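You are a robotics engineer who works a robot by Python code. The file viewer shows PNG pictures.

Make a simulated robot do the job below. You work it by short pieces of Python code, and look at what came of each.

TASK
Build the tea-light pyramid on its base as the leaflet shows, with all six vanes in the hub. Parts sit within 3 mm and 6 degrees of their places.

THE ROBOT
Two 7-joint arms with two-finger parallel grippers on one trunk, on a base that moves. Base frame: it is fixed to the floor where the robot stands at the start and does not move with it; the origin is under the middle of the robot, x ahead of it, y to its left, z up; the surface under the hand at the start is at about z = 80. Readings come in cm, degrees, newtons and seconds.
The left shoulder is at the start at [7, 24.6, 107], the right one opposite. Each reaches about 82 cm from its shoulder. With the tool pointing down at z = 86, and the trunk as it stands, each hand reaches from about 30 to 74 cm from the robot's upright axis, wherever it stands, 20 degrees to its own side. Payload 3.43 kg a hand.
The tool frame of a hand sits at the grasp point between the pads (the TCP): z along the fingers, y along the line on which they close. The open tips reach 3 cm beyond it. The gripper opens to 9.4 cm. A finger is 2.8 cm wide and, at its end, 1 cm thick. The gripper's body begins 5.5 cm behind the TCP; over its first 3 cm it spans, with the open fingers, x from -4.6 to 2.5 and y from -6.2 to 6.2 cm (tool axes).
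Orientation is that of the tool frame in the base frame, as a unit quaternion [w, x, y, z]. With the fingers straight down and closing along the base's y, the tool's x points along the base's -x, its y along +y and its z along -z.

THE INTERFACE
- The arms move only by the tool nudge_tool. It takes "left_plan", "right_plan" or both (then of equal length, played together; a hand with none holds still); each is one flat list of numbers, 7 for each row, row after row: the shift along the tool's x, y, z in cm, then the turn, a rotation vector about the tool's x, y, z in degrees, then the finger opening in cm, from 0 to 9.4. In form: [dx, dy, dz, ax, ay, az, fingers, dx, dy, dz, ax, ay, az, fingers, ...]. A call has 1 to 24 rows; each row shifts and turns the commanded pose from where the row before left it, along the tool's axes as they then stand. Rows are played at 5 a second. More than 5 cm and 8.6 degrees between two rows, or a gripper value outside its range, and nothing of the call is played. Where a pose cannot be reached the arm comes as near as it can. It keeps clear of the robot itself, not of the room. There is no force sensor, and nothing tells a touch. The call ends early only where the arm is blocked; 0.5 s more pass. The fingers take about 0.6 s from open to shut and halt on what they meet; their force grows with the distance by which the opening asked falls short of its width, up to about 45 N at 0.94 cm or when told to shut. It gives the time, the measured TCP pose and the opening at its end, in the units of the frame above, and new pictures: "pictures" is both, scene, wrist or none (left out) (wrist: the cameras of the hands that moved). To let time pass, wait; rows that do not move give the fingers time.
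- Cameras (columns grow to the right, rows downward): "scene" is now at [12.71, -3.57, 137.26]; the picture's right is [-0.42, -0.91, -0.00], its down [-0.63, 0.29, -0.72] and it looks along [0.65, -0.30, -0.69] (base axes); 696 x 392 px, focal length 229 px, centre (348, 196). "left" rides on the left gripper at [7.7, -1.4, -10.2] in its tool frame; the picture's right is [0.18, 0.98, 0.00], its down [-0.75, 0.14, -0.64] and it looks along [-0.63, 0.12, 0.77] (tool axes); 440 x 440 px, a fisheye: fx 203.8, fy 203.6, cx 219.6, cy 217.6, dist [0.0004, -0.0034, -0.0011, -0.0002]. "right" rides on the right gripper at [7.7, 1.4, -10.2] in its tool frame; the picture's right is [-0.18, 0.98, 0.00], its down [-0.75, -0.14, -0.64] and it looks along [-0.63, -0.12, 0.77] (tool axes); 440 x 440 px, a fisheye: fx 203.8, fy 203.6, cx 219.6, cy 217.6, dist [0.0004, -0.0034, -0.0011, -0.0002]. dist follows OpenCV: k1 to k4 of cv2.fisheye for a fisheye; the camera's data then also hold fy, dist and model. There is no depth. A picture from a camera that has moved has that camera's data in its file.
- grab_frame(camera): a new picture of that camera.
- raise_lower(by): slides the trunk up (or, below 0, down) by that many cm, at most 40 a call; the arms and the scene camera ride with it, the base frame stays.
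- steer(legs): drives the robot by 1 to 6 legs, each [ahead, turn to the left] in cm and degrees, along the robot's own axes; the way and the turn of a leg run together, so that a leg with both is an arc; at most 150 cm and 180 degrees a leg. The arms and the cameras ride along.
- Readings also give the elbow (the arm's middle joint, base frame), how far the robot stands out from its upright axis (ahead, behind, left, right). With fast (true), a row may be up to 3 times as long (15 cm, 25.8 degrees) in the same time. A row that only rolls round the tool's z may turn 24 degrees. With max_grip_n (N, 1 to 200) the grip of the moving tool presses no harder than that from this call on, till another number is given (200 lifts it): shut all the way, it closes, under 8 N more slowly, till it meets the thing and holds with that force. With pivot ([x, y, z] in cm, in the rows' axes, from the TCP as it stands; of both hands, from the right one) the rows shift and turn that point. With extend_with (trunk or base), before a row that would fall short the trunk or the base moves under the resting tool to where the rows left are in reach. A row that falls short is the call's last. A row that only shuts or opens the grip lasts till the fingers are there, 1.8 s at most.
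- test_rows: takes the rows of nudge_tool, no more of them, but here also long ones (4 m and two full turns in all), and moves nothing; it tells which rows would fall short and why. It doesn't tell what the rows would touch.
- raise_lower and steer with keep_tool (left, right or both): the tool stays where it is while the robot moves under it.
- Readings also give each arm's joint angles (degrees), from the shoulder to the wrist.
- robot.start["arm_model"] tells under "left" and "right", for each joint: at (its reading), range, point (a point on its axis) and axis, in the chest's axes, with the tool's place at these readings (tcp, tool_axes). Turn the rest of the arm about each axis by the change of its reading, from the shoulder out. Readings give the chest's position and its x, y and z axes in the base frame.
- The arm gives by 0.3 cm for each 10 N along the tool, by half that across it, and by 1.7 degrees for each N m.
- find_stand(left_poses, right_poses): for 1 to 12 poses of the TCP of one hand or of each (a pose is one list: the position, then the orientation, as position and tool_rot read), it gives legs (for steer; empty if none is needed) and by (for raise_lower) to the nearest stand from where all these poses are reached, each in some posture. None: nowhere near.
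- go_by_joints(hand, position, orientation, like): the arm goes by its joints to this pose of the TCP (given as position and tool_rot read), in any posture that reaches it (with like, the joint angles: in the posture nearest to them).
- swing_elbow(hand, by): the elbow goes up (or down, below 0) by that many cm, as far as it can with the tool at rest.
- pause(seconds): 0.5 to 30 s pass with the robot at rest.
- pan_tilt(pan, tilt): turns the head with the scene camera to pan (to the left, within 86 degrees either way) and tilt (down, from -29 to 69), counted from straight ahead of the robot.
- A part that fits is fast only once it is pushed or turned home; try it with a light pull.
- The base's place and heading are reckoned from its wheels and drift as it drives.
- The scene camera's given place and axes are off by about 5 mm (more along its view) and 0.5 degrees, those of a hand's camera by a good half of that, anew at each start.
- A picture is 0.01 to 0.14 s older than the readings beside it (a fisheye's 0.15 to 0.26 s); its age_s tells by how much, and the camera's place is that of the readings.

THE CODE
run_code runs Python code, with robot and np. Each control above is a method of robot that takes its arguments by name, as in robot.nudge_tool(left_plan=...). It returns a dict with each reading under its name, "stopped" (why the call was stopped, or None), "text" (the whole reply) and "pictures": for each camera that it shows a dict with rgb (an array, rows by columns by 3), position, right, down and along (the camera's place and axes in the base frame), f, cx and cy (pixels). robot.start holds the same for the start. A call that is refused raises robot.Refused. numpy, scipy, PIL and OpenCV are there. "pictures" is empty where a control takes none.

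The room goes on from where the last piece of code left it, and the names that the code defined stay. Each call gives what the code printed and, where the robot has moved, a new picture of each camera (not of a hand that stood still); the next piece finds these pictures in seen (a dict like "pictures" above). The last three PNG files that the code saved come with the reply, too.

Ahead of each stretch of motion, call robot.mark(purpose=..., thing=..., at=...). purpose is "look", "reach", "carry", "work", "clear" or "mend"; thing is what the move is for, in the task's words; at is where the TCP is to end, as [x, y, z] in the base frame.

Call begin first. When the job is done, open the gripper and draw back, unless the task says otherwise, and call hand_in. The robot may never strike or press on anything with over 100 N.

Request:
begin()

```text
The code runs in /workdir/runs/start0.
clock: 0.0
left_position: [48.88, -0.34, 116.27]
left_tool_rot: [0.0, 0.0, 1.0, 0.0]
left_width: 9.37
left_joint angles: [154.9, -9.0, 34.5, 63.2, 28.9, -111.1, 70.8]
left_elbow: [21.29, 18.48, 131.63]
right_position: [39.0, -41.33, 107.53]
right_tool_rot: [-0.001, 0.0, 1.0, -0.001]
right_width: 9.41
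right_joint angles: [169.6, -12.9, -38.2, 109.4, 41.8, -84.3, -18.4]
right_elbow: [14.34, -20.01, 134.68]
trunk travel left (down, up): [-65.0, 19.0]
robot x, y, heading: [-0.07, 0.36, -0.2]
stands out: [54.5, 27.2, 30.9, 47.7]
chest position: [0.03, -0.07, 107.03]
chest axes: [[1.0, 0.0, -0.0001], [0.0, 1.0, 0.0001], [0.0001, -0.0001, 1.0]]
head pan, tilt: [-24.8, 43.9]
at 0 s; pictures: scene, right, left
```

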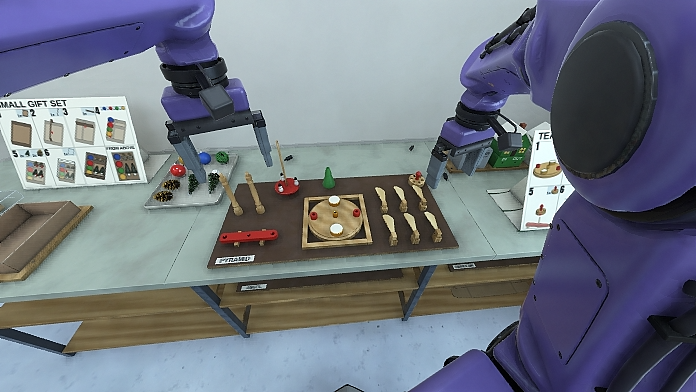

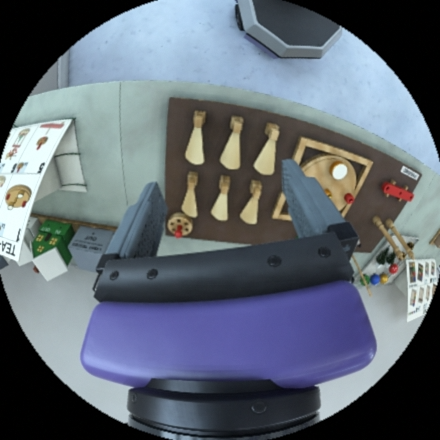

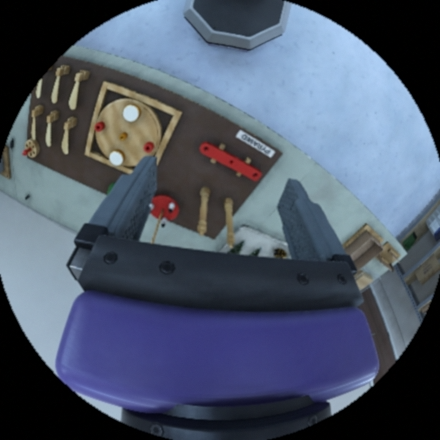

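```python
from PIL import Image
import os, json
print(os.getcwd())
S=robot.start
for k,v in S.items():
    if k not in('pictures','text'): print(k,':',v)
for c,p in S['pictures'].items():
    print(c,{k:v for k,v in p.items() if k!='rgb'})
def save(p,name,box=None,s=3):
    im=Image.fromarray(p['rgb'] if isinstance(p,dict) else p)
    if box: im=im.crop(box)
    im=im.resize((int(im.width*s),int(im.height*s)),Image.LANCZOS); im.save(name)
save(S['pictures']['scene'],'a.png',(190,120,470,290),5)
save(S['pictures']['right'],'b.png',(0,70,440,300),3.5)
save(S['pictures']['left'],'c.png',(0,40,320,280),4)
```

```text
/workdir/runs/start0
stopped : None
clock : 0.0
left_position : [48.88, -0.34, 116.27]
left_tool_rot : [0.0, 0.0, 1.0, 0.0]
left_width : 9.37
left_joint angles : [154.9, -9.0, 34.5, 63.2, 28.9, -111.1, 70.8]
left_elbow : [21.29, 18.48, 131.63]
right_position : [39.0, -41.33, 107.53]
right_tool_rot : [-0.001, 0.0, 1.0, -0.001]
right_width : 9.41
right_joint angles : [169.6, -12.9, -38.2, 109.4, 41.8, -84.3, -18.4]
right_elbow : [14.34, -20.01, 134.68]
trunk travel left (down, up) : [-65.0, 19.0]
robot x, y, heading : [-0.07, 0.36, -0.2]
stands out : [54.5, 27.2, 30.9, 47.7]
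chest position : [0.03, -0.07, 107.03]
chest axes : [[1.0, 0.0, -0.0001], [0.0, 1.0, 0.0001], [0.0001, -0.0001, 1.0]]
head pan, tilt : [-24.8, 43.9]
arm_model : {'left': {'at': [154.85, -8.98, 34.5, 63.17, 28.93, -111.06, 70.82], 'range': [[-66.0, 170.0], [-23.0, 147.0], [-147.0, 147.0], [2.0, 144.0], [-164.0, 164.0], [-164.0, 164.0], [-172.0, 172.0]], 'point': [[6.99, 17.72, 0.01], [6.99, 24.64, 0.0], [10.63, 23.29, 7.77], [21.24, 18.47, 24.62], [30.2, 12.71, 27.77], [48.88, -0.25, 28.22], [48.89, -0.25, 22.72]], 'axis': [[0.0, -1.0, 0.0001], [-0.9053, 0.0, 0.4248], [-0.4196, 0.1559, -0.8942], [0.5673, 0.814, -0.1243], [-0.8217, 0.5696, -0.0198], [-0.818, -0.2845, 0.4999], [-0.0004, 0.0003, 1.0]], 'slides': [False, False, False, False, False, False, False], 'tcp': [48.89, -0.26, 9.22], 'tool_axes': [[-1.0, -0.0003, -0.0004], [-0.0003, 1.0, -0.0003], [0.0004, -0.0003, -1.0]]}, 'right': {'at': [169.6, -12.87, -38.21, 109.36, 41.84, -84.33, -18.43], 'range': [[-66.0, 170.0], [-23.0, 147.0], [-147.0, 147.0], [2.0, 144.0], [-164.0, 164.0], [-164.0, 164.0], [-172.0, 172.0]], 'point': [[6.99, -17.69, 0.01], [6.99, -24.62, 0.01], [8.51, -22.68, 8.34], [14.45, -19.95, 27.75], [23.15, -26.8, 26.97], [38.94, -41.42, 19.61], [38.95, -41.42, 14.11]], 'axis': [[0.0, -1.0, 0.0001], [0.9836, 0.0, -0.1804], [0.1759, 0.2229, 0.9589], [0.5768, 0.766, -0.2838], [0.6943, -0.6428, -0.3237], [-0.2734, -0.8217, -0.5001], [0.0006, -0.0003, -1.0]], 'slides': [False, False, False, False, False, False, False], 'tcp': [38.96, -41.43, 0.61], 'tool_axes': [[-1.0, -0.0001, -0.0006], [-0.0001, 1.0, -0.0003], [0.0006, -0.0003, -1.0]]}}
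scene {'position': array([ 12.71,  -3.57, 137.26]), 'right': array([-4.189e-01, -9.080e-01, -1.000e-04]), 'down': array([-0.6297,  0.2905, -0.7205]), 'along': array([ 0.6543, -0.3018, -0.6934]), 'f': 229.4, 'cx': 348.0, 'cy': 196.0, 'age_s': 0.104}
right {'position': array([ 31.17, -40.07, 117.8 ]), 'right': array([1.847e-01, 9.828e-01, 2.000e-04]), 'down': array([ 0.7524, -0.1415,  0.6434]), 'along': array([ 0.6323, -0.1187, -0.7656]), 'f': 203.8, 'cx': 219.6, 'cy': 217.6, 'fy': 203.6, 'dist': array([ 0.0004, -0.0034, -0.0011, -0.0002]), 'model': 'fisheye', 'age_s': 0.166}
left {'position': array([ 41.04,  -1.81, 126.31]), 'right': array([-1.842e-01,  9.829e-01,  3.000e-04]), 'down': array([0.7529, 0.1409, 0.6429]), 'along': array([ 0.6319,  0.1186, -0.7659]), 'f': 203.8, 'cx': 219.6, 'cy': 217.6, 'fy': 203.6, 'dist': array([ 0.0004, -0.0034, -0.0011, -0.0002]), 'model': 'fisheye', 'age_s': 0.191}
at 0 s; pictures: a.png, b.png, c.png
```

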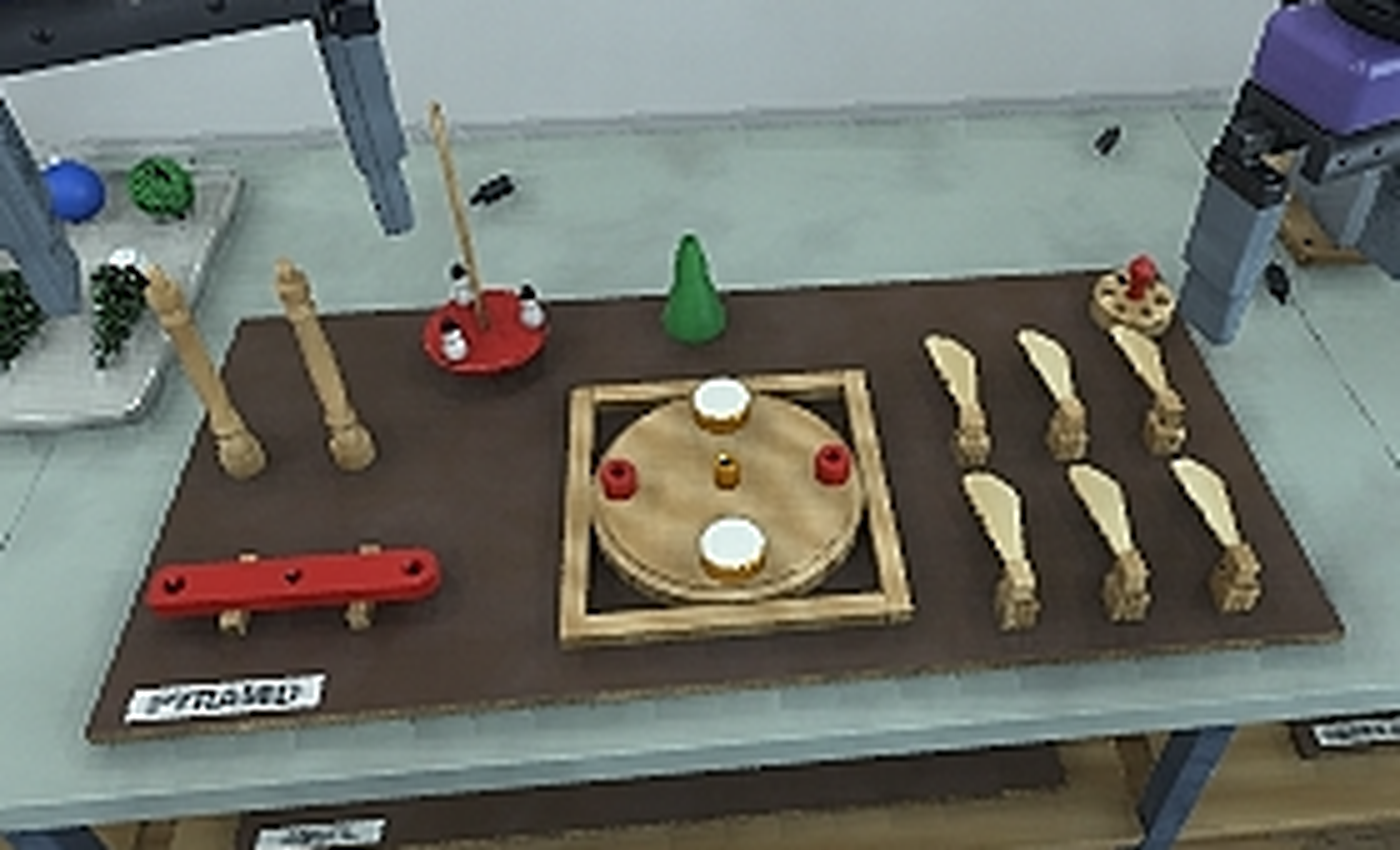

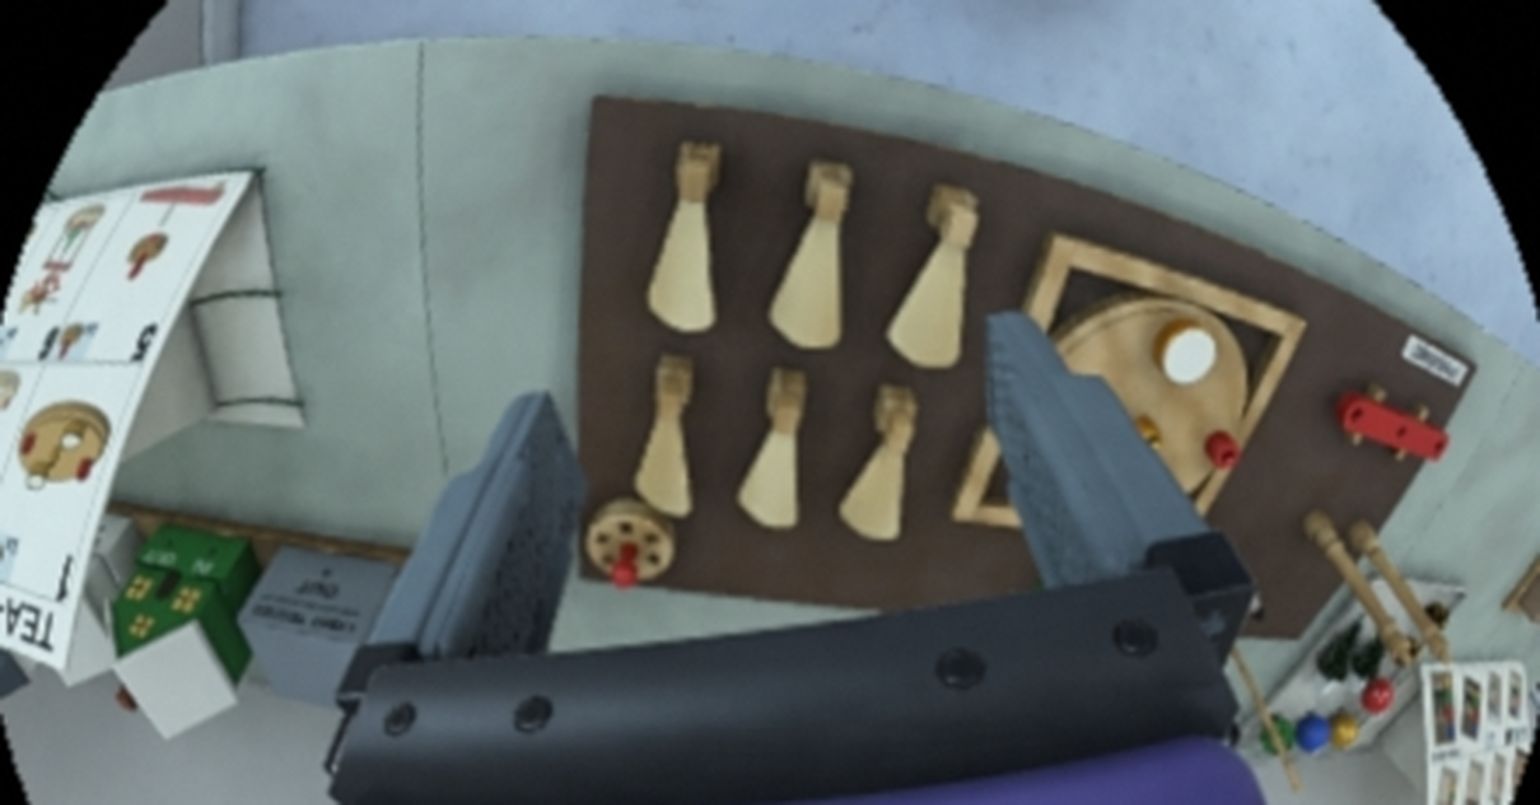

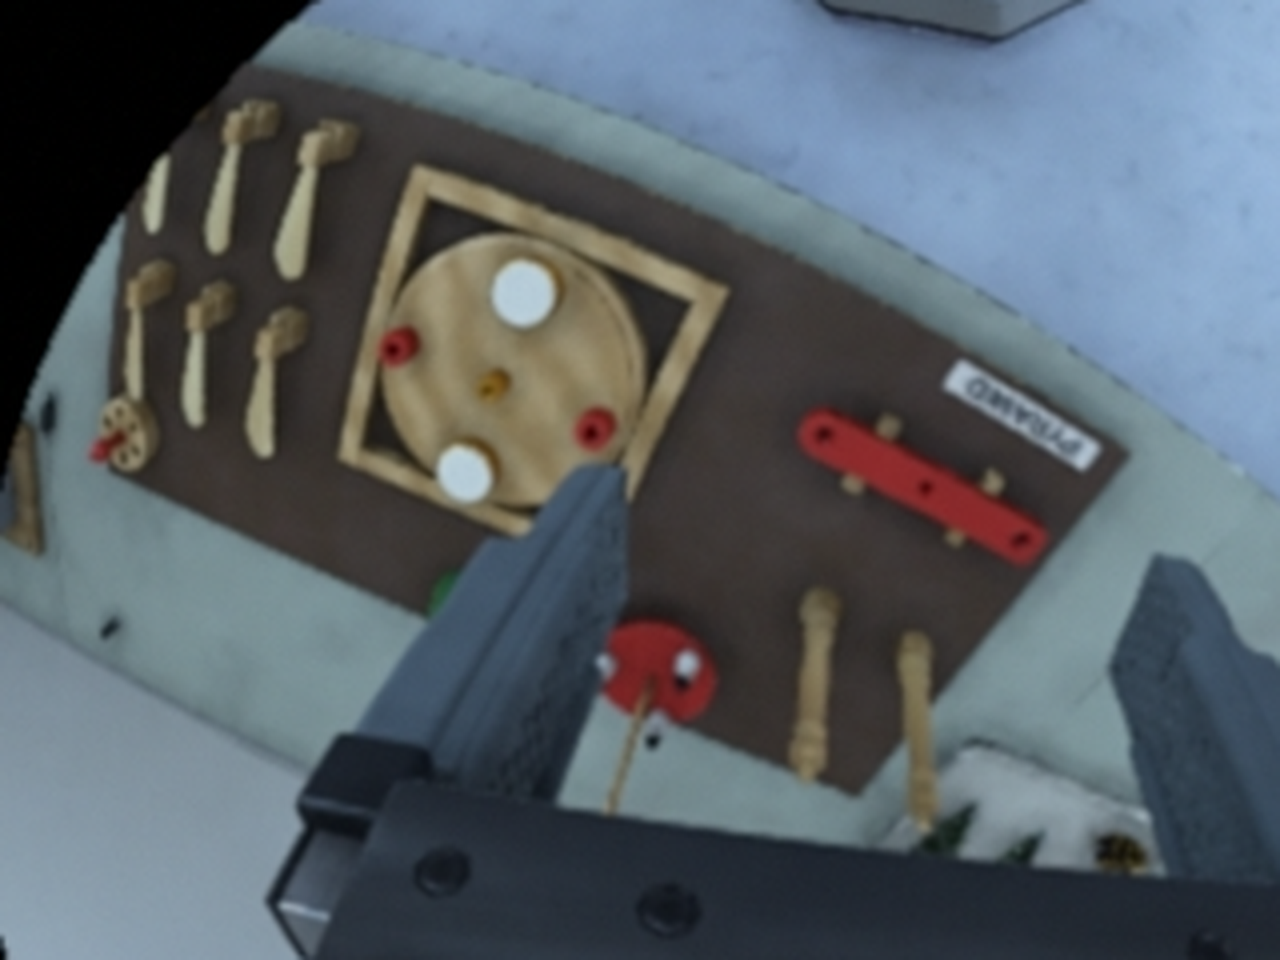

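```python
import cv2
from scipy.spatial.transform import Rotation as Rot
from scipy.optimize import least_squares
np.set_printoptions(precision=2,suppress=True,linewidth=150)
def axes(p): 
    M=np.array([p['right'],p['down'],p['along']],float).T
    u,_,vt=np.linalg.svd(M); return u@vt
def ray(p,uv):
    u,v=uv
    x=(u-p['cx'])/p['f']; y=(v-p['cy'])/p.get('fy',p['f'])
    if p.get('model')=='fisheye':
        td=np.hypot(x,y); k=p['dist']; t=td
        for _ in range(10): t=td/(1+k[0]*t**2+k[1]*t**4+k[2]*t**6+k[3]*t**8)
        s=np.sin(t)/max(td,1e-9); d=np.array([x*s,y*s,np.cos(t)])
    else: d=np.array([x,y,1.]); d/=np.linalg.norm(d)
    return np.array(p['position'],float),axes(p)@d
def proj(p,P):
    P=np.asarray(P,float); c=(P-np.array(p['position']))@axes(p)
    if p.get('model')=='fisheye':
        r=np.hypot(c[...,0],c[...,1]); t=np.arctan2(r,c[...,2]); k=p['dist']
        td=t*(1+k[0]*t**2+k[1]*t**4+k[2]*t**6+k[3]*t**8); s=td/np.maximum(r,1e-9)
        return np.stack([p['cx']+p['f']*c[...,0]*s,p['cy']+p['fy']*c[...,1]*s],-1)
    return np.stack([p['cx']+p['f']*c[...,0]/c[...,2],p['cy']+p['f']*c[...,1]/c[...,2]],-1)
def onz(p,uv,z):
    o,d=ray(p,uv); return o+d*(z-o[2])/d[2]
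def tri(obs):
    A=np.zeros((3,3));b=np.zeros(3)
    for p,uv in obs:
        o,d=ray(p,uv); M=np.eye(3)-np.outer(d,d); A+=M;b+=M@o
    X=np.linalg.solve(A,b)
    return X,[np.round(proj(p,X)-np.array(uv),1) for p,uv in obs]
P0=S['pictures']; sc,rc,lc=P0['scene'],P0['right'],P0['left']
a=lambda u,v:(190+u/5-.5,120+v/5-.5)
b=lambda u,v:(u/3.5-.5,70+v/3.5-.5)
c=lambda u,v:(u/4-.5,40+v/4-.5)
pts={
'matFL':[(sc,a(88,738)),(rc,b(1477,362)),(lc,c(1130,455))],
'matFR':[(sc,a(1343,630)),(rc,b(594,97))],
'matBL':[(sc,a(240,321)),(rc,b(1297,638)),(lc,c(858,797))],
'matBR':[(rc,b(580,578)),(lc,c(108,470))],
'sockL':[(sc,a(618,470)),(rc,b(1224,452)),(lc,c(594,431))],
'sockR':[(sc,a(832,456)),(lc,c(393,348))],
'cup':[(sc,a(726,458)),(lc,c(486,388))],
'candF':[(sc,a(733,540)),(rc,b(1190,355)),(lc,c(523,292))],
'candB':[(sc,a(721,398)),(lc,c(464,473))],
'beamL':[(sc,a(174,584)),(lc,c(1020,540))],
'beamC':[(sc,a(293,575)),(lc,c(926,487)),(rc,b(1402,431))],
'beamR':[(sc,a(414,568)),(lc,c(824,433))],
'hubtop':[(sc,a(1143,264)),(rc,b(625,574)),(lc,c(99,453))],
'post1top':[(sc,a(155,270)),(lc,c(925,828)),(rc,b(1443,657))],
'post2top':[(sc,a(286,263)),(lc,c(807,775)),(rc,b(1408,660))],
'shafttop':[(sc,a(435,105)),(rc,b(1297,787))],
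}
for k,o in pts.items(): print(k,*tri(o))
def rect(p,center,w,h,ex,ey,ppc=10):
    xs=(np.arange(int(w*ppc))/ppc-w/2); ys=(np.arange(int(h*ppc))/ppc-h/2)
    G=np.array(center)+xs[None,:,None]*np.array(ex)+ys[:,None,None]*np.array(ey)
    uv=proj(p,G).astype(np.float32)
    return cv2.remap(p['rgb'],uv[...,0],uv[...,1],cv2.INTER_CUBIC)
print(tri([(sc,(521,229)),(rc,b(252,172))]))
print(tri([(sc,(536,126)),(rc,b(66,667))]))
save(sc,'a.png',(480,100,620,260),6)
save(np.rot90(rc['rgb'],2).copy(),'b.png',(340,160,440,340),7)
```

```text
matFL [56.47 17.19 80.11] [array([3.3, 1.6]), array([0.8, 0.4]), array([1.3, 2.4])]
matFR [ 33.55 -49.22  80.26] [array([2. , 0.8]), array([2.3, 2. ])]
matBL [89.4   6.01 79.86] [array([3. , 1.4]), array([0.5, 0.5]), array([1.9, 2. ])]
matBR [ 64.3  -60.58  81.5 ] [array([-0.1,  0.3]), array([ 0.1, -0.2])]
sockL [ 59.14 -14.34  84.24] [array([3.4, 1.5]), array([1.8, 0.9]), array([1.8, 2.7])]
sockR [ 52.77 -24.8   88.18] [array([ 0.7, -1. ]), array([ 1.5, -0.7])]
cup [ 54.58 -18.94  88.84] [array([ 0.8, -0.9]), array([ 1.6, -0.6])]
candF [ 51.16 -18.62  84.58] [array([3.5, 1. ]), array([2.2, 0.6]), array([1.8, 2.5])]
candB [ 59.69 -20.69  88.4 ] [array([ 0.7, -0.9]), array([ 1.5, -0.7])]
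beamL [60.46 10.53 86.18] [array([ 3.1, -0.5]), array([3.2, 1. ])]
beamC [60.28  4.96 83.14] [array([3.8, 1.5]), array([2. , 3.2]), array([1.2, 0.2])]
beamR [55.89 -1.34 86.73] [array([ 2., -1.]), array([2.8, 0.1])]
hubtop [ 60.61 -54.39  86.36] [array([2.9, 0.6]), array([2.4, 1.9]), array([1.2, 0.4])]
post1top [74.28  7.39 95.97] [array([2.5, 2.1]), array([1.8, 1.5]), array([0.2, 1.5])]
post2top [70.99  0.35 96.62] [array([2.8, 1.8]), array([1.9, 2.5]), array([0.6, 0.7])]
shafttop [ 78.28  -9.74 100.52] [array([0.1, 1.3]), array([-0.1,  1.4])]
(array([ 29.8 , -69.97,  81.69]), [array([ 1.8, -0.2]), array([1.9, 0.3])])
(array([ 43.36, -73.84, 107.41]), [array([0.7, 2.6]), array([0.5, 4.6])])
at 0 s; pictures: a.png, b.png
```

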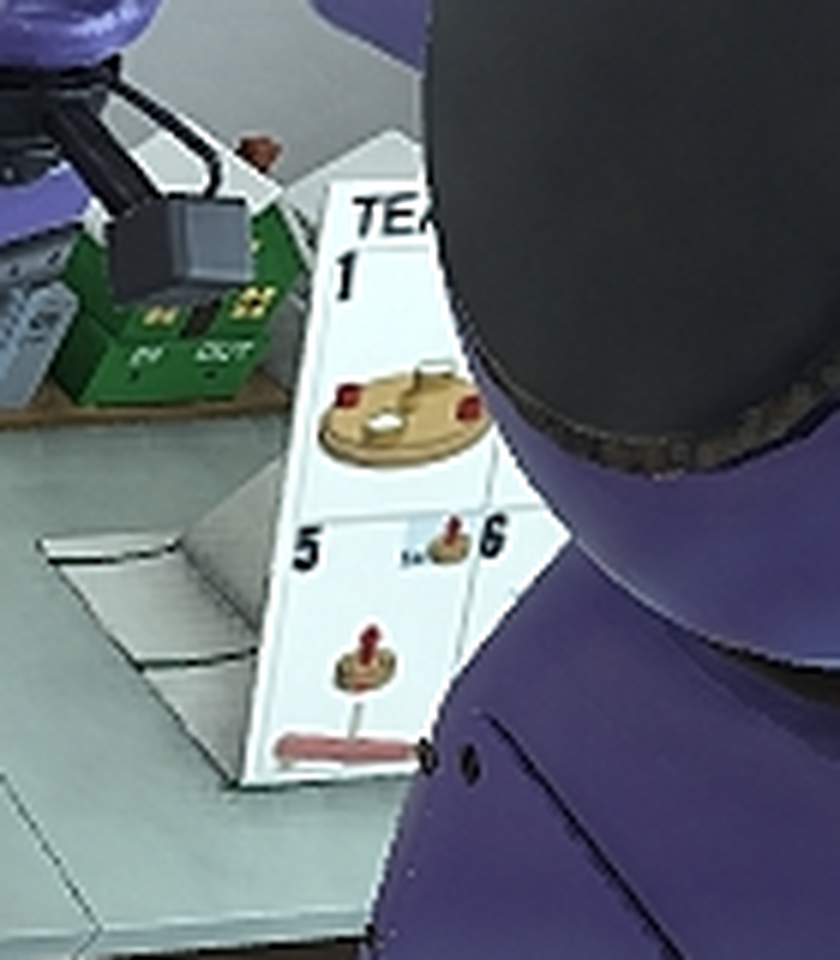

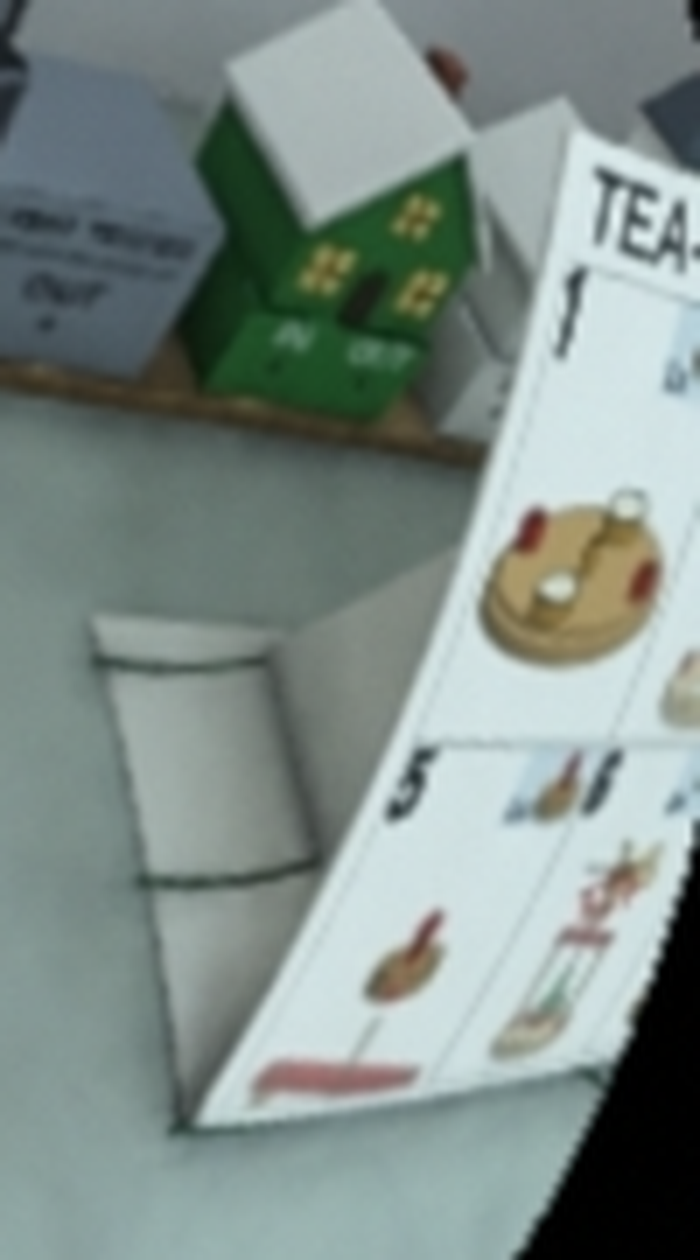

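```python
from scipy.spatial.transform import Slerp
from scipy.interpolate import CubicSpline, PchipInterpolator
def Rq(q): return Rot.from_quat([q[1],q[2],q[3],q[0]]).as_matrix()
def qR(R):
    x,y,z,w=Rot.from_matrix(R).as_quat(); return [float(w),float(x),float(y),float(z)]
def unit(v): v=np.array(v,float); return v/np.linalg.norm(v)
def Rz(d): return Rot.from_euler('z',d,degrees=True).as_matrix()
def Ry(d): return Rot.from_euler('y',d,degrees=True).as_matrix()
def Rx(d): return Rot.from_euler('x',d,degrees=True).as_matrix()
RD=np.diag([-1.,1,-1])
def Rtool(yaw,tilt=0,roll=0): # tilt>0: fingers lean ahead (along heading yaw)
    return Rz(yaw)@Ry(-tilt)@RD@Rz(roll)
last=S
cmd={h:[np.array(S[h+'_position'],float),Rq(S[h+'_tool_rot']),9.4] for h in('left','right')}
def meas(h,r=None):
    r=r or last; return np.array(r[h+'_position'],float),Rq(r[h+'_tool_rot'])
def ang(Ra,Rb): return np.degrees(Rot.from_matrix(Ra.T@Rb).magnitude())
def path(h,wps,vmax=4.0,wmax=7.5,n=None,start=None,ease=True):
    """wps: list of (pos,R or None,width or None). smooth path -> list of poses"""
    p,R,w=start or cmd[h]
    Ps=[np.array(p)];Rs=[R];Ws=[w]
    for q in wps:
        Ps.append(np.array(q[0],float)); Rs.append(q[1] if len(q)>1 and q[1] is not None else Rs[-1]); Ws.append(q[2] if len(q)>2 and q[2] is not None else Ws[-1])
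    d=[max(np.linalg.norm(Ps[i+1]-Ps[i])/vmax,ang(Rs[i],Rs[i+1])/wmax,1e-3) for i in range(len(Ps)-1)]
    s=np.r_[0,np.cumsum(d)]
    fp=PchipInterpolator(s,np.array(Ps)) if len(Ps)>2 else (lambda t:Ps[0]+(Ps[1]-Ps[0])*t/s[-1])
    fr=Slerp(s,Rot.from_matrix(np.array(Rs)))
    N=n or max(1,int(np.ceil(s[-1]+(1 if ease and s[-1]>1.5 else 0))))
    while True:
        st=np.ones(N)
        if ease and N>=3: st[0]=.6; st[-1]=.45
        ts=np.cumsum(st)/st.sum()*s[-1]; ts[-1]=s[-1]
        out=[[np.array(fp(t)),fr(min(t,s[-1])).as_matrix(),float(np.interp(t,s,Ws))] for t in ts]
        pr=[[p,R,w]]+out
        if all(np.linalg.norm(pr[i+1][0]-pr[i][0])<4.9 and ang(pr[i][1],pr[i+1][1])<8.5 for i in range(N)): return out
        N+=1
def rows(h,poses,start=None):
    p,R,w=start or cmd[h]; out=[]
    for q,Q,ww in poses:
        out+=list(R.T@(q-p))+list(np.degrees(Rot.from_matrix(R.T@Q).as_rotvec()))+[float(np.clip(ww,0,9.4))]
        p,R=q,Q
    return [float(x) for x in out]
LOG=[]
def report(r,hs=('left','right')):
    for h in hs:
        p,R=meas(h,r)
        print(h,'pos',p,'err',p-cmd[h][0],'rot err',np.degrees(Rot.from_matrix(R@cmd[h][1].T).as_rotvec()),'w',r[h+'_width'],'q',r[h+'_joint angles'],'elb',r[h+'_elbow'])
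    print('t',r['clock'],'stopped',r['stopped'],'chest',r['chest position'])
def play(L=None,Rr=None,**kw):
    global last
    pl={h:list(x) for h,x in(('left',L),('right',Rr)) if x}
    n=max(len(x) for x in pl.values())
    for h in pl: pl[h]+= [pl[h][-1]]*(n-len(pl[h]))
    for i in range(0,n,24):
        args={h+'_plan':rows(h,pl[h][i:i+24]) for h in pl}
        r=robot.nudge_tool(**args,**kw); last=r; LOG.append(r)
        for h in pl: cmd[h]=list(pl[h][min(i+24,n)-1])
        if r['stopped']: print('STOPPED',r['text']); break
    report(r,pl.keys()); return r
def test(L=None,Rr=None):
    args={h+'_plan':rows(h,x[:24]) for h,x in(('left',L),('right',Rr)) if x}
    r=robot.test_rows(**args); print(r['text']); return r
Rl=Rtool(-42,50)
pl=np.array([10,-72,113])-Rl@np.array([7.7,1.4,-10.2]); print(pl,Rl)
pp=path('right',[((28,-58,112),Rtool(-22,25)),(pl,Rl)])
print(len(pp)); test(Rr=pp)
CAMT={'left':(np.array([7.7,-1.4,-10.2]),),'right':(np.array([7.7,1.4,-10.2]),)}
def fakecam(h,p,R):
    c0=P0[h]; p0,R0=meas(h,S); T=R@R0.T
    d=dict(c0); d['position']=p+T@(c0['position']-p0)
    for k in('right','down','along'): d[k]=T@c0[k]
    return d
fc=fakecam('right',pl,Rl)
bl=np.array([29.8,-70,81.7]);tl=np.array([43.4,-73.8,107.4]);e=np.array([-.33,-.945,0])*42
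print(proj(fc,np.array([bl,tl,bl+e,tl+e])))
```

```text
[ 18.55 -81.58 112.34] [[-0.48  0.67  0.57]
 [ 0.43  0.74 -0.51]
 [-0.77  0.   -0.64]]
13
every row is in reach
[[303.27 -18.41]
 [373.51 159.13]
 [105.48  87.91]
 [160.89 202.34]]
at 0 s; pictures: scene
```

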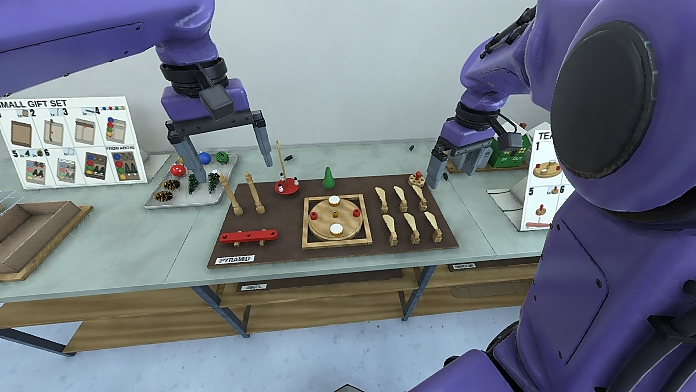

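```python
Rl=Rtool(-44,28)
pl=np.array([9,-71,112])-Rl@np.array([7.7,1.4,-10.2]); print(pl)
fc=fakecam('right',pl,Rl); print(proj(fc,np.array([bl,tl,bl+e,tl+e])))
pp=path('right',[((26,-60,108),Rtool(-22,14)),(pl,Rl)])
robot.mark(purpose='look',thing='leaflet',at=[float(x) for x in pl])
r=play(Rr=pp)
f=robot.grab_frame(camera='right')['pictures']['right']; LF=f
save(np.rot90(f['rgb'],2).copy(),'a.png',(20,160,420,440),4)
```

```text
[ 16.36 -80.06 106.61]
[[312.78  60.02]
 [386.51 232.66]
 [134.12 161.57]
 [179.84 279.4 ]]
right pos [ 16.28 -80.04 106.62] err [-0.08  0.02  0.01] rot err [ 0.23 -0.17  0.14] w 9.41 q [156.3, 29.6, -96.4, 78.7, 75.6, -75.3, -47.8] elb [16.12, -41.61, 128.63]
t 3.2 stopped None chest [0.05, -0.05, 107.02]
at 3 s; pictures: scene, right, a.png
```

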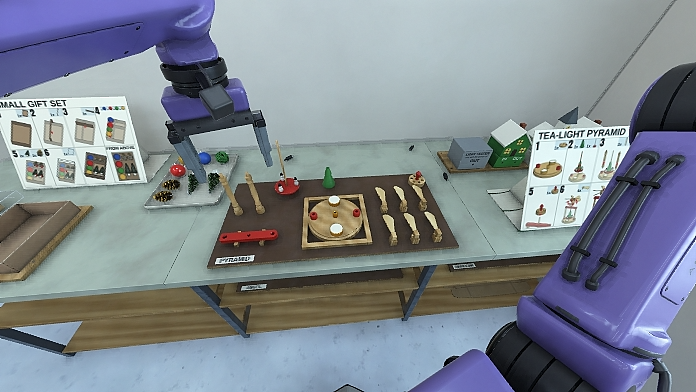

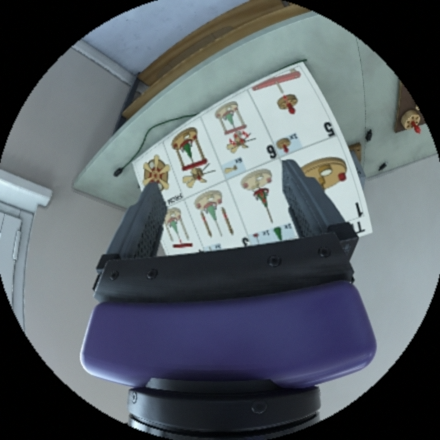

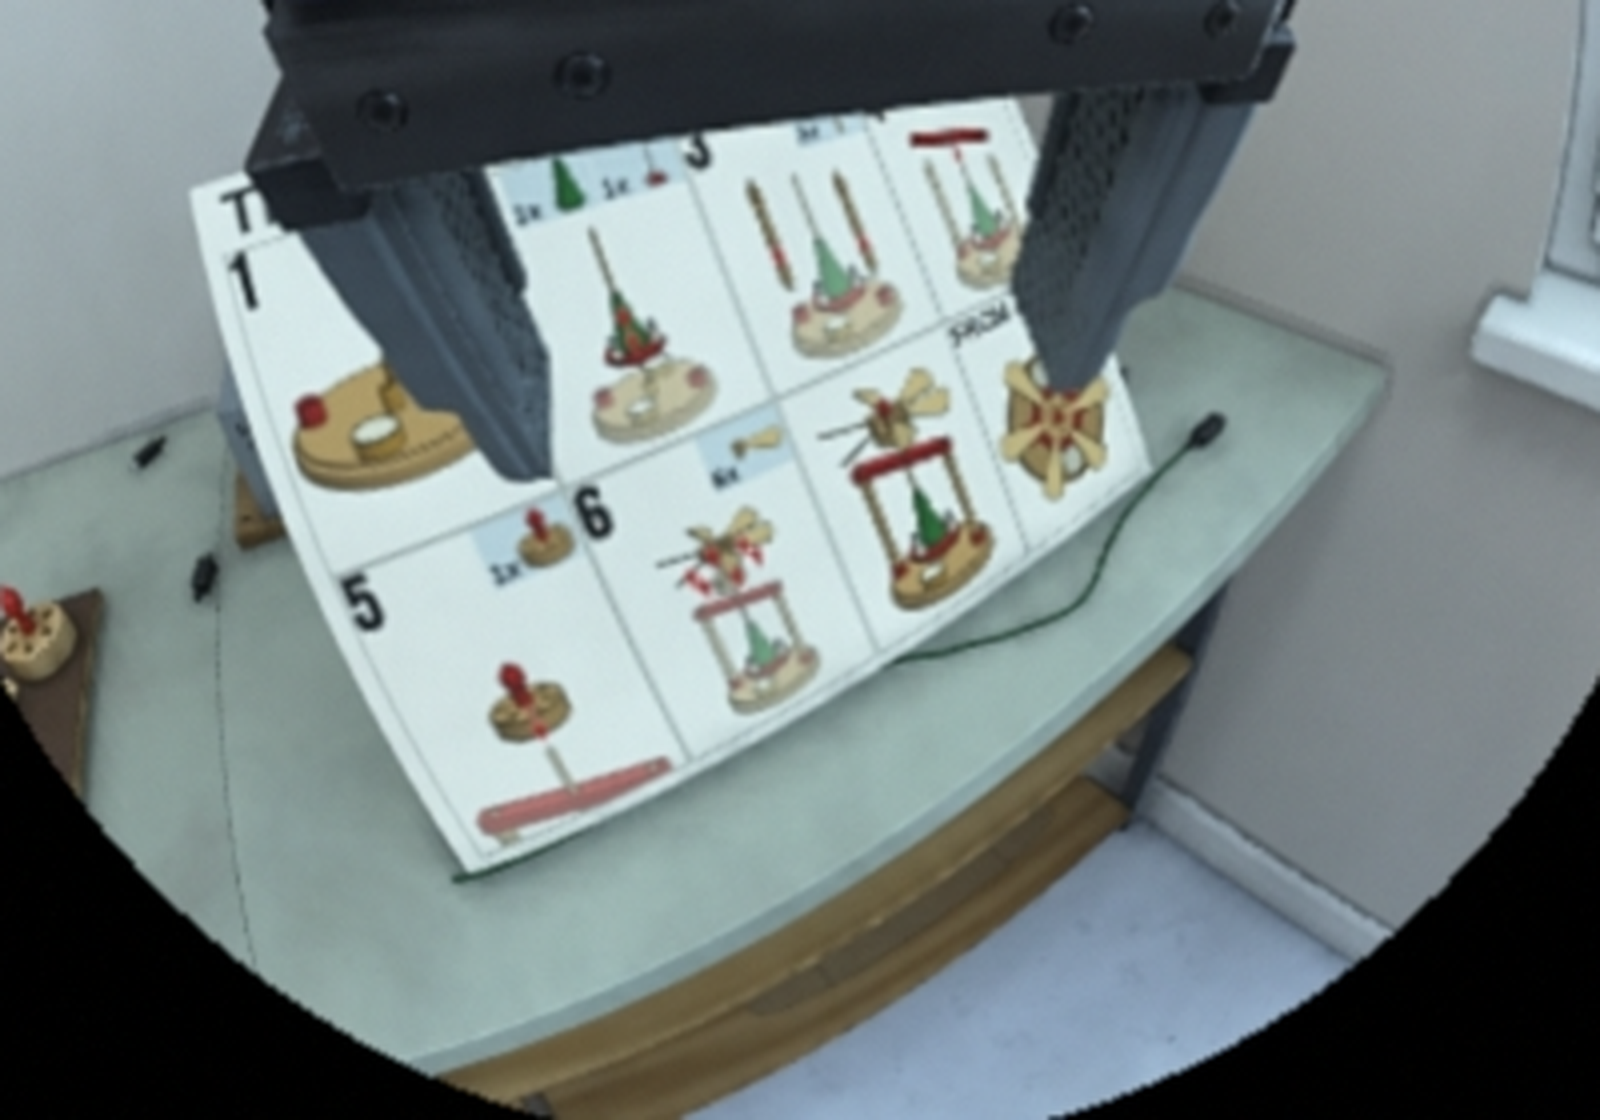

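```python
def grab(cam,n=6):
    fs=[robot.grab_frame(camera=cam)['pictures'][cam] for _ in range(n)]
    d=dict(fs[-1]); d['avg']=np.mean([f['rgb'].astype(np.float32) for f in fs],0); d['rgb']=np.clip(d['avg']+.5,0,255).astype(np.uint8); return d
LF=grab('right',8); SC1=grab('scene',8)
def sharp(im,s=1.2,k=1.0):
    im=im.astype(np.float32); return np.clip(im+k*(im-cv2.GaussianBlur(im,(0,0),s)),0,255).astype(np.uint8)
im=np.rot90(sharp(LF['avg']),2).copy()
save(im,'a.png',(135,175,295,285),10)
save(im,'b.png',(170,225,315,350),10)
save(sharp(SC1['avg'],1,.3),'c.png',(515,120,635,235),10)
print(robot.grab_frame(camera='scene')['clock'])
```

```text
Traceback (most recent call last):
  File "code5", line 12, in <module>
    print(robot.grab_frame(camera='scene')['clock'])
          ~~~~~~~~~~~~~~~~~~~~~~~~~~~~~~~~^^^^^^^^^
KeyError: 'clock'
at 3 s; pictures: a.png, b.png, c.png
```

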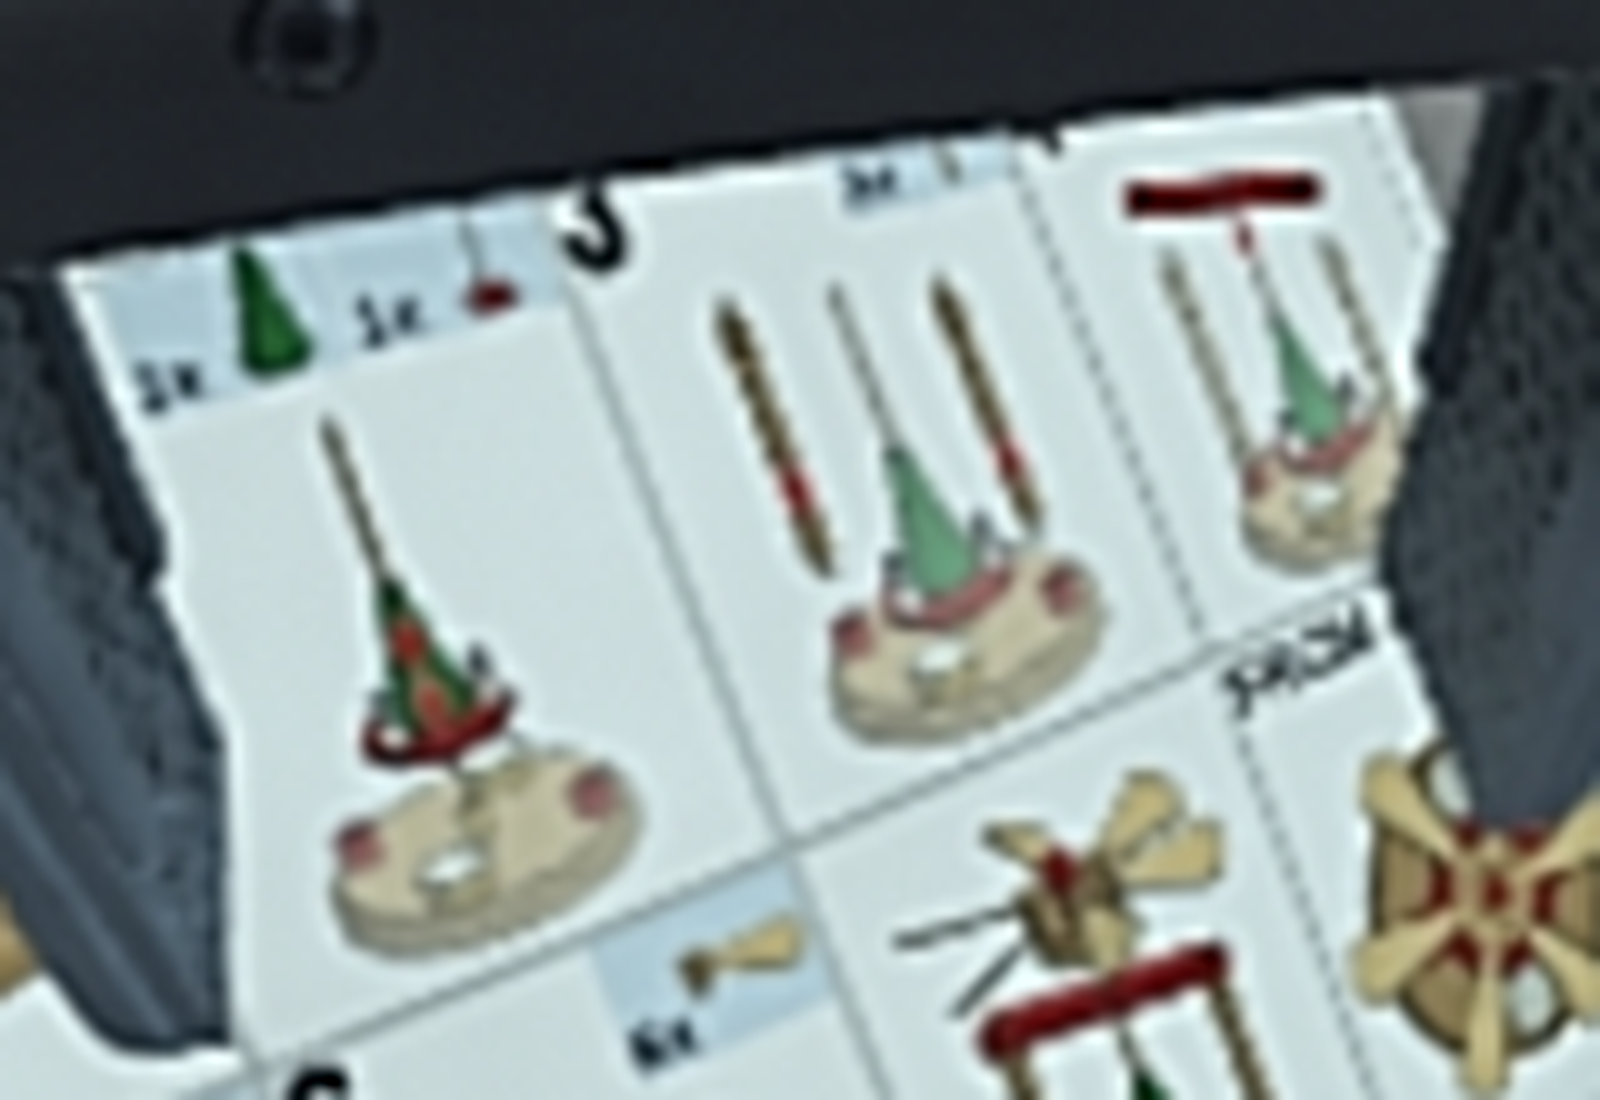

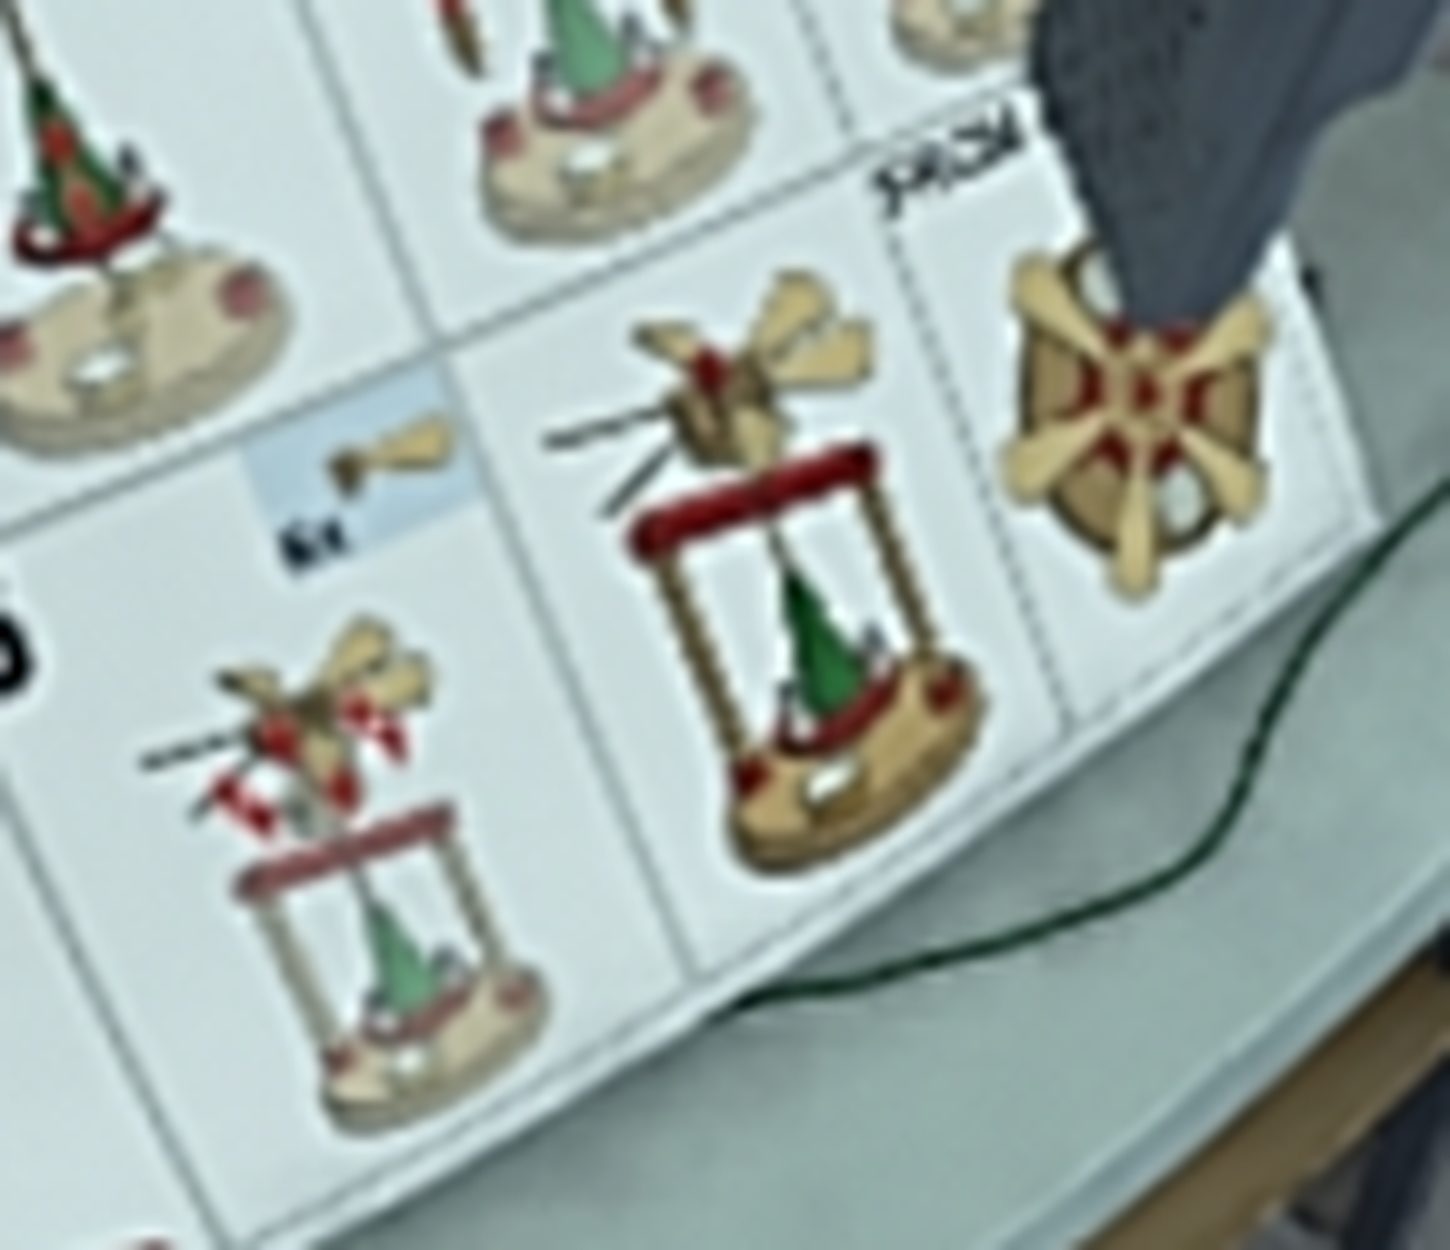

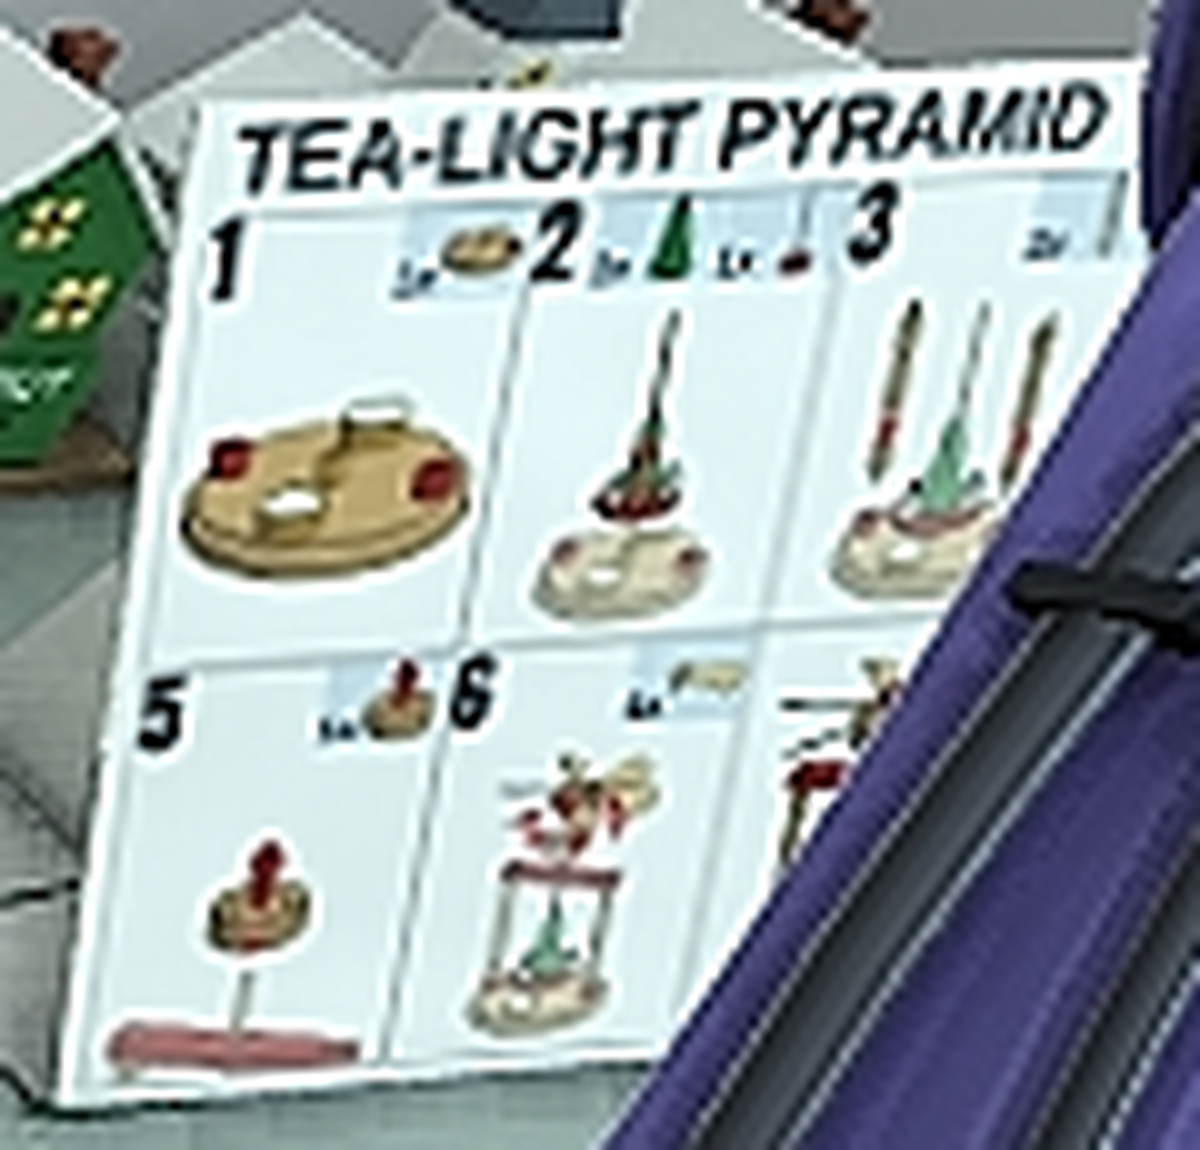

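```python
FL=onz(sc,a(88,738),80.3);FR=onz(sc,a(1343,630),80.3);print(FL,FR,np.degrees(np.arctan2(*(FL-FR)[[0,1]])),np.linalg.norm(FL-FR))
E1=onz(sc,a(0,810),80);E2=onz(sc,a(1400,678),80);print(E1,E2,np.degrees(np.arctan2(*(E1-E2)[[0,1]])))
u_=np.array([np.cos(np.radians(19)),-np.sin(np.radians(19)),0]);v_=np.array([-u_[1],u_[0],0])
print('edge',E1@u_,E2@u_)
for nm,uv,z in [('post1',a(243,462),80.5),('post2',a(352,455),80.5),('tree',a(694,322),80.5),('cup',a(726,458),84.5),('hub',a(1132,298),83),('shaft',a(485,330),84),('beam',a(293,575),83)]:
    X=onz(sc,uv,z); print(nm,X,X@u_,X@v_)
# robot base outline seen from the left camera
for uv in [(186,14),(207,41),(248,49),(285,32),(290,0)]:
    for z in (10,20): print(uv,z,onz(lc,uv,z))
# arm model
AM=S['arm_model']
def fk(h,q):
    m=AM[h]; R=np.eye(3); t=np.zeros(3); pts=[]
    for i in range(7):
        ax=unit(m['axis'][i]); p=np.array(m['point'][i]); pts.append(R@p+t)
        Ri=Rot.from_rotvec(ax*np.radians(q[i]-m['at'][i])).as_matrix()
        t=t+R@(p-Ri@p); R=R@Ri
    T=np.array(m['tool_axes']).T; u,_,vt=np.linalg.svd(T)
    return R@np.array(m['tcp'])+t,R@u@vt,np.array(pts)
p,R,pp_=fk('right',last['right_joint angles']); print(p+np.array(last['chest position']),meas('right')[0],ang(R,meas('right')[1]))
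print(last['text'])
```

```text
[57.22 17.93 80.3 ] [ 34.   -48.85  80.3 ] 19.17335896066115 70.70279853500458
[54.92 22.26 80.  ] [ 30.31 -49.68  80.  ] 18.883791634067446
edge 44.677216328049816 44.83141524726459
post1 [74.66  8.14 80.5 ] 67.94214915236542 32.004794268552395
post2 [72.27  1.45 80.5 ] 67.85779408029198 24.895253298752017
tree [ 75.36 -24.28  80.5 ] 79.1604306653346 1.5798930288828308
cup [ 58.08 -19.95  84.5 ] 61.41287919436934 0.046430262674559714
hub [ 61.57 -53.73  83.  ] 75.71002663835294 -30.753892174593894
shaft [76.85 -9.35 84.  ] 75.70977522644925 16.18296913892408
beam [61.42  5.92 83.  ] 56.14597601159586 25.59283361335626
(186, 14) 10 [  7.06 -25.54  10.  ]
(186, 14) 20 [  9.98 -23.5   20.  ]
(207, 41) 10 [ 22.36 -11.82  10.  ]
(207, 41) 20 [ 23.97 -10.96  20.  ]
(248, 49) 10 [22.69  9.68 10.  ]
(248, 49) 20 [24.26  8.69 20.  ]
(285, 32) 10 [ 6.26 26.44 10.  ]
(285, 32) 20 [ 9.25 24.01 20.  ]
(290, 0) 10 [-16.05  25.01  10.  ]
(290, 0) 20 [-11.14  22.7   20.  ]
[ 16.4  -80.18 106.62] [ 16.28 -80.04 106.62] 0.06373116277195219
clock: 3.2
left_position: [48.92, -0.33, 116.25]
left_tool_rot: [0.0, 0.0, 1.0, 0.0]
left_width: 9.37
left_joint angles: [154.8, -9.0, 34.5, 63.1, 29.0, -111.1, 70.8]
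left_elbow: [21.27, 18.59, 131.38]
right_position: [16.28, -80.04, 106.62]
right_tool_rot: [0.225, 0.363, 0.9, -0.088]
right_width: 9.41
right_joint angles: [156.3, 29.6, -96.4, 78.7, 75.6, -75.3, -47.8]
right_elbow: [16.12, -41.61, 128.63]
right joints allow a turn about the tool's z of: [220.0, -130.0]
trunk travel left (down, up): [-65.0, 19.0]
robot x, y, heading: [-0.07, 0.36, -0.2]
stands out: [54.6, 27.2, 30.9, 86.0]
chest position: [0.05, -0.05, 107.02]
chest axes: [[1.0, 0.0, -0.0003], [0.0, 1.0, -0.0002], [0.0003, 0.0002, 1.0]]
head pan, tilt: [-24.8, 43.9]
at 3 s; pictures: none, as the robot has not moved
```

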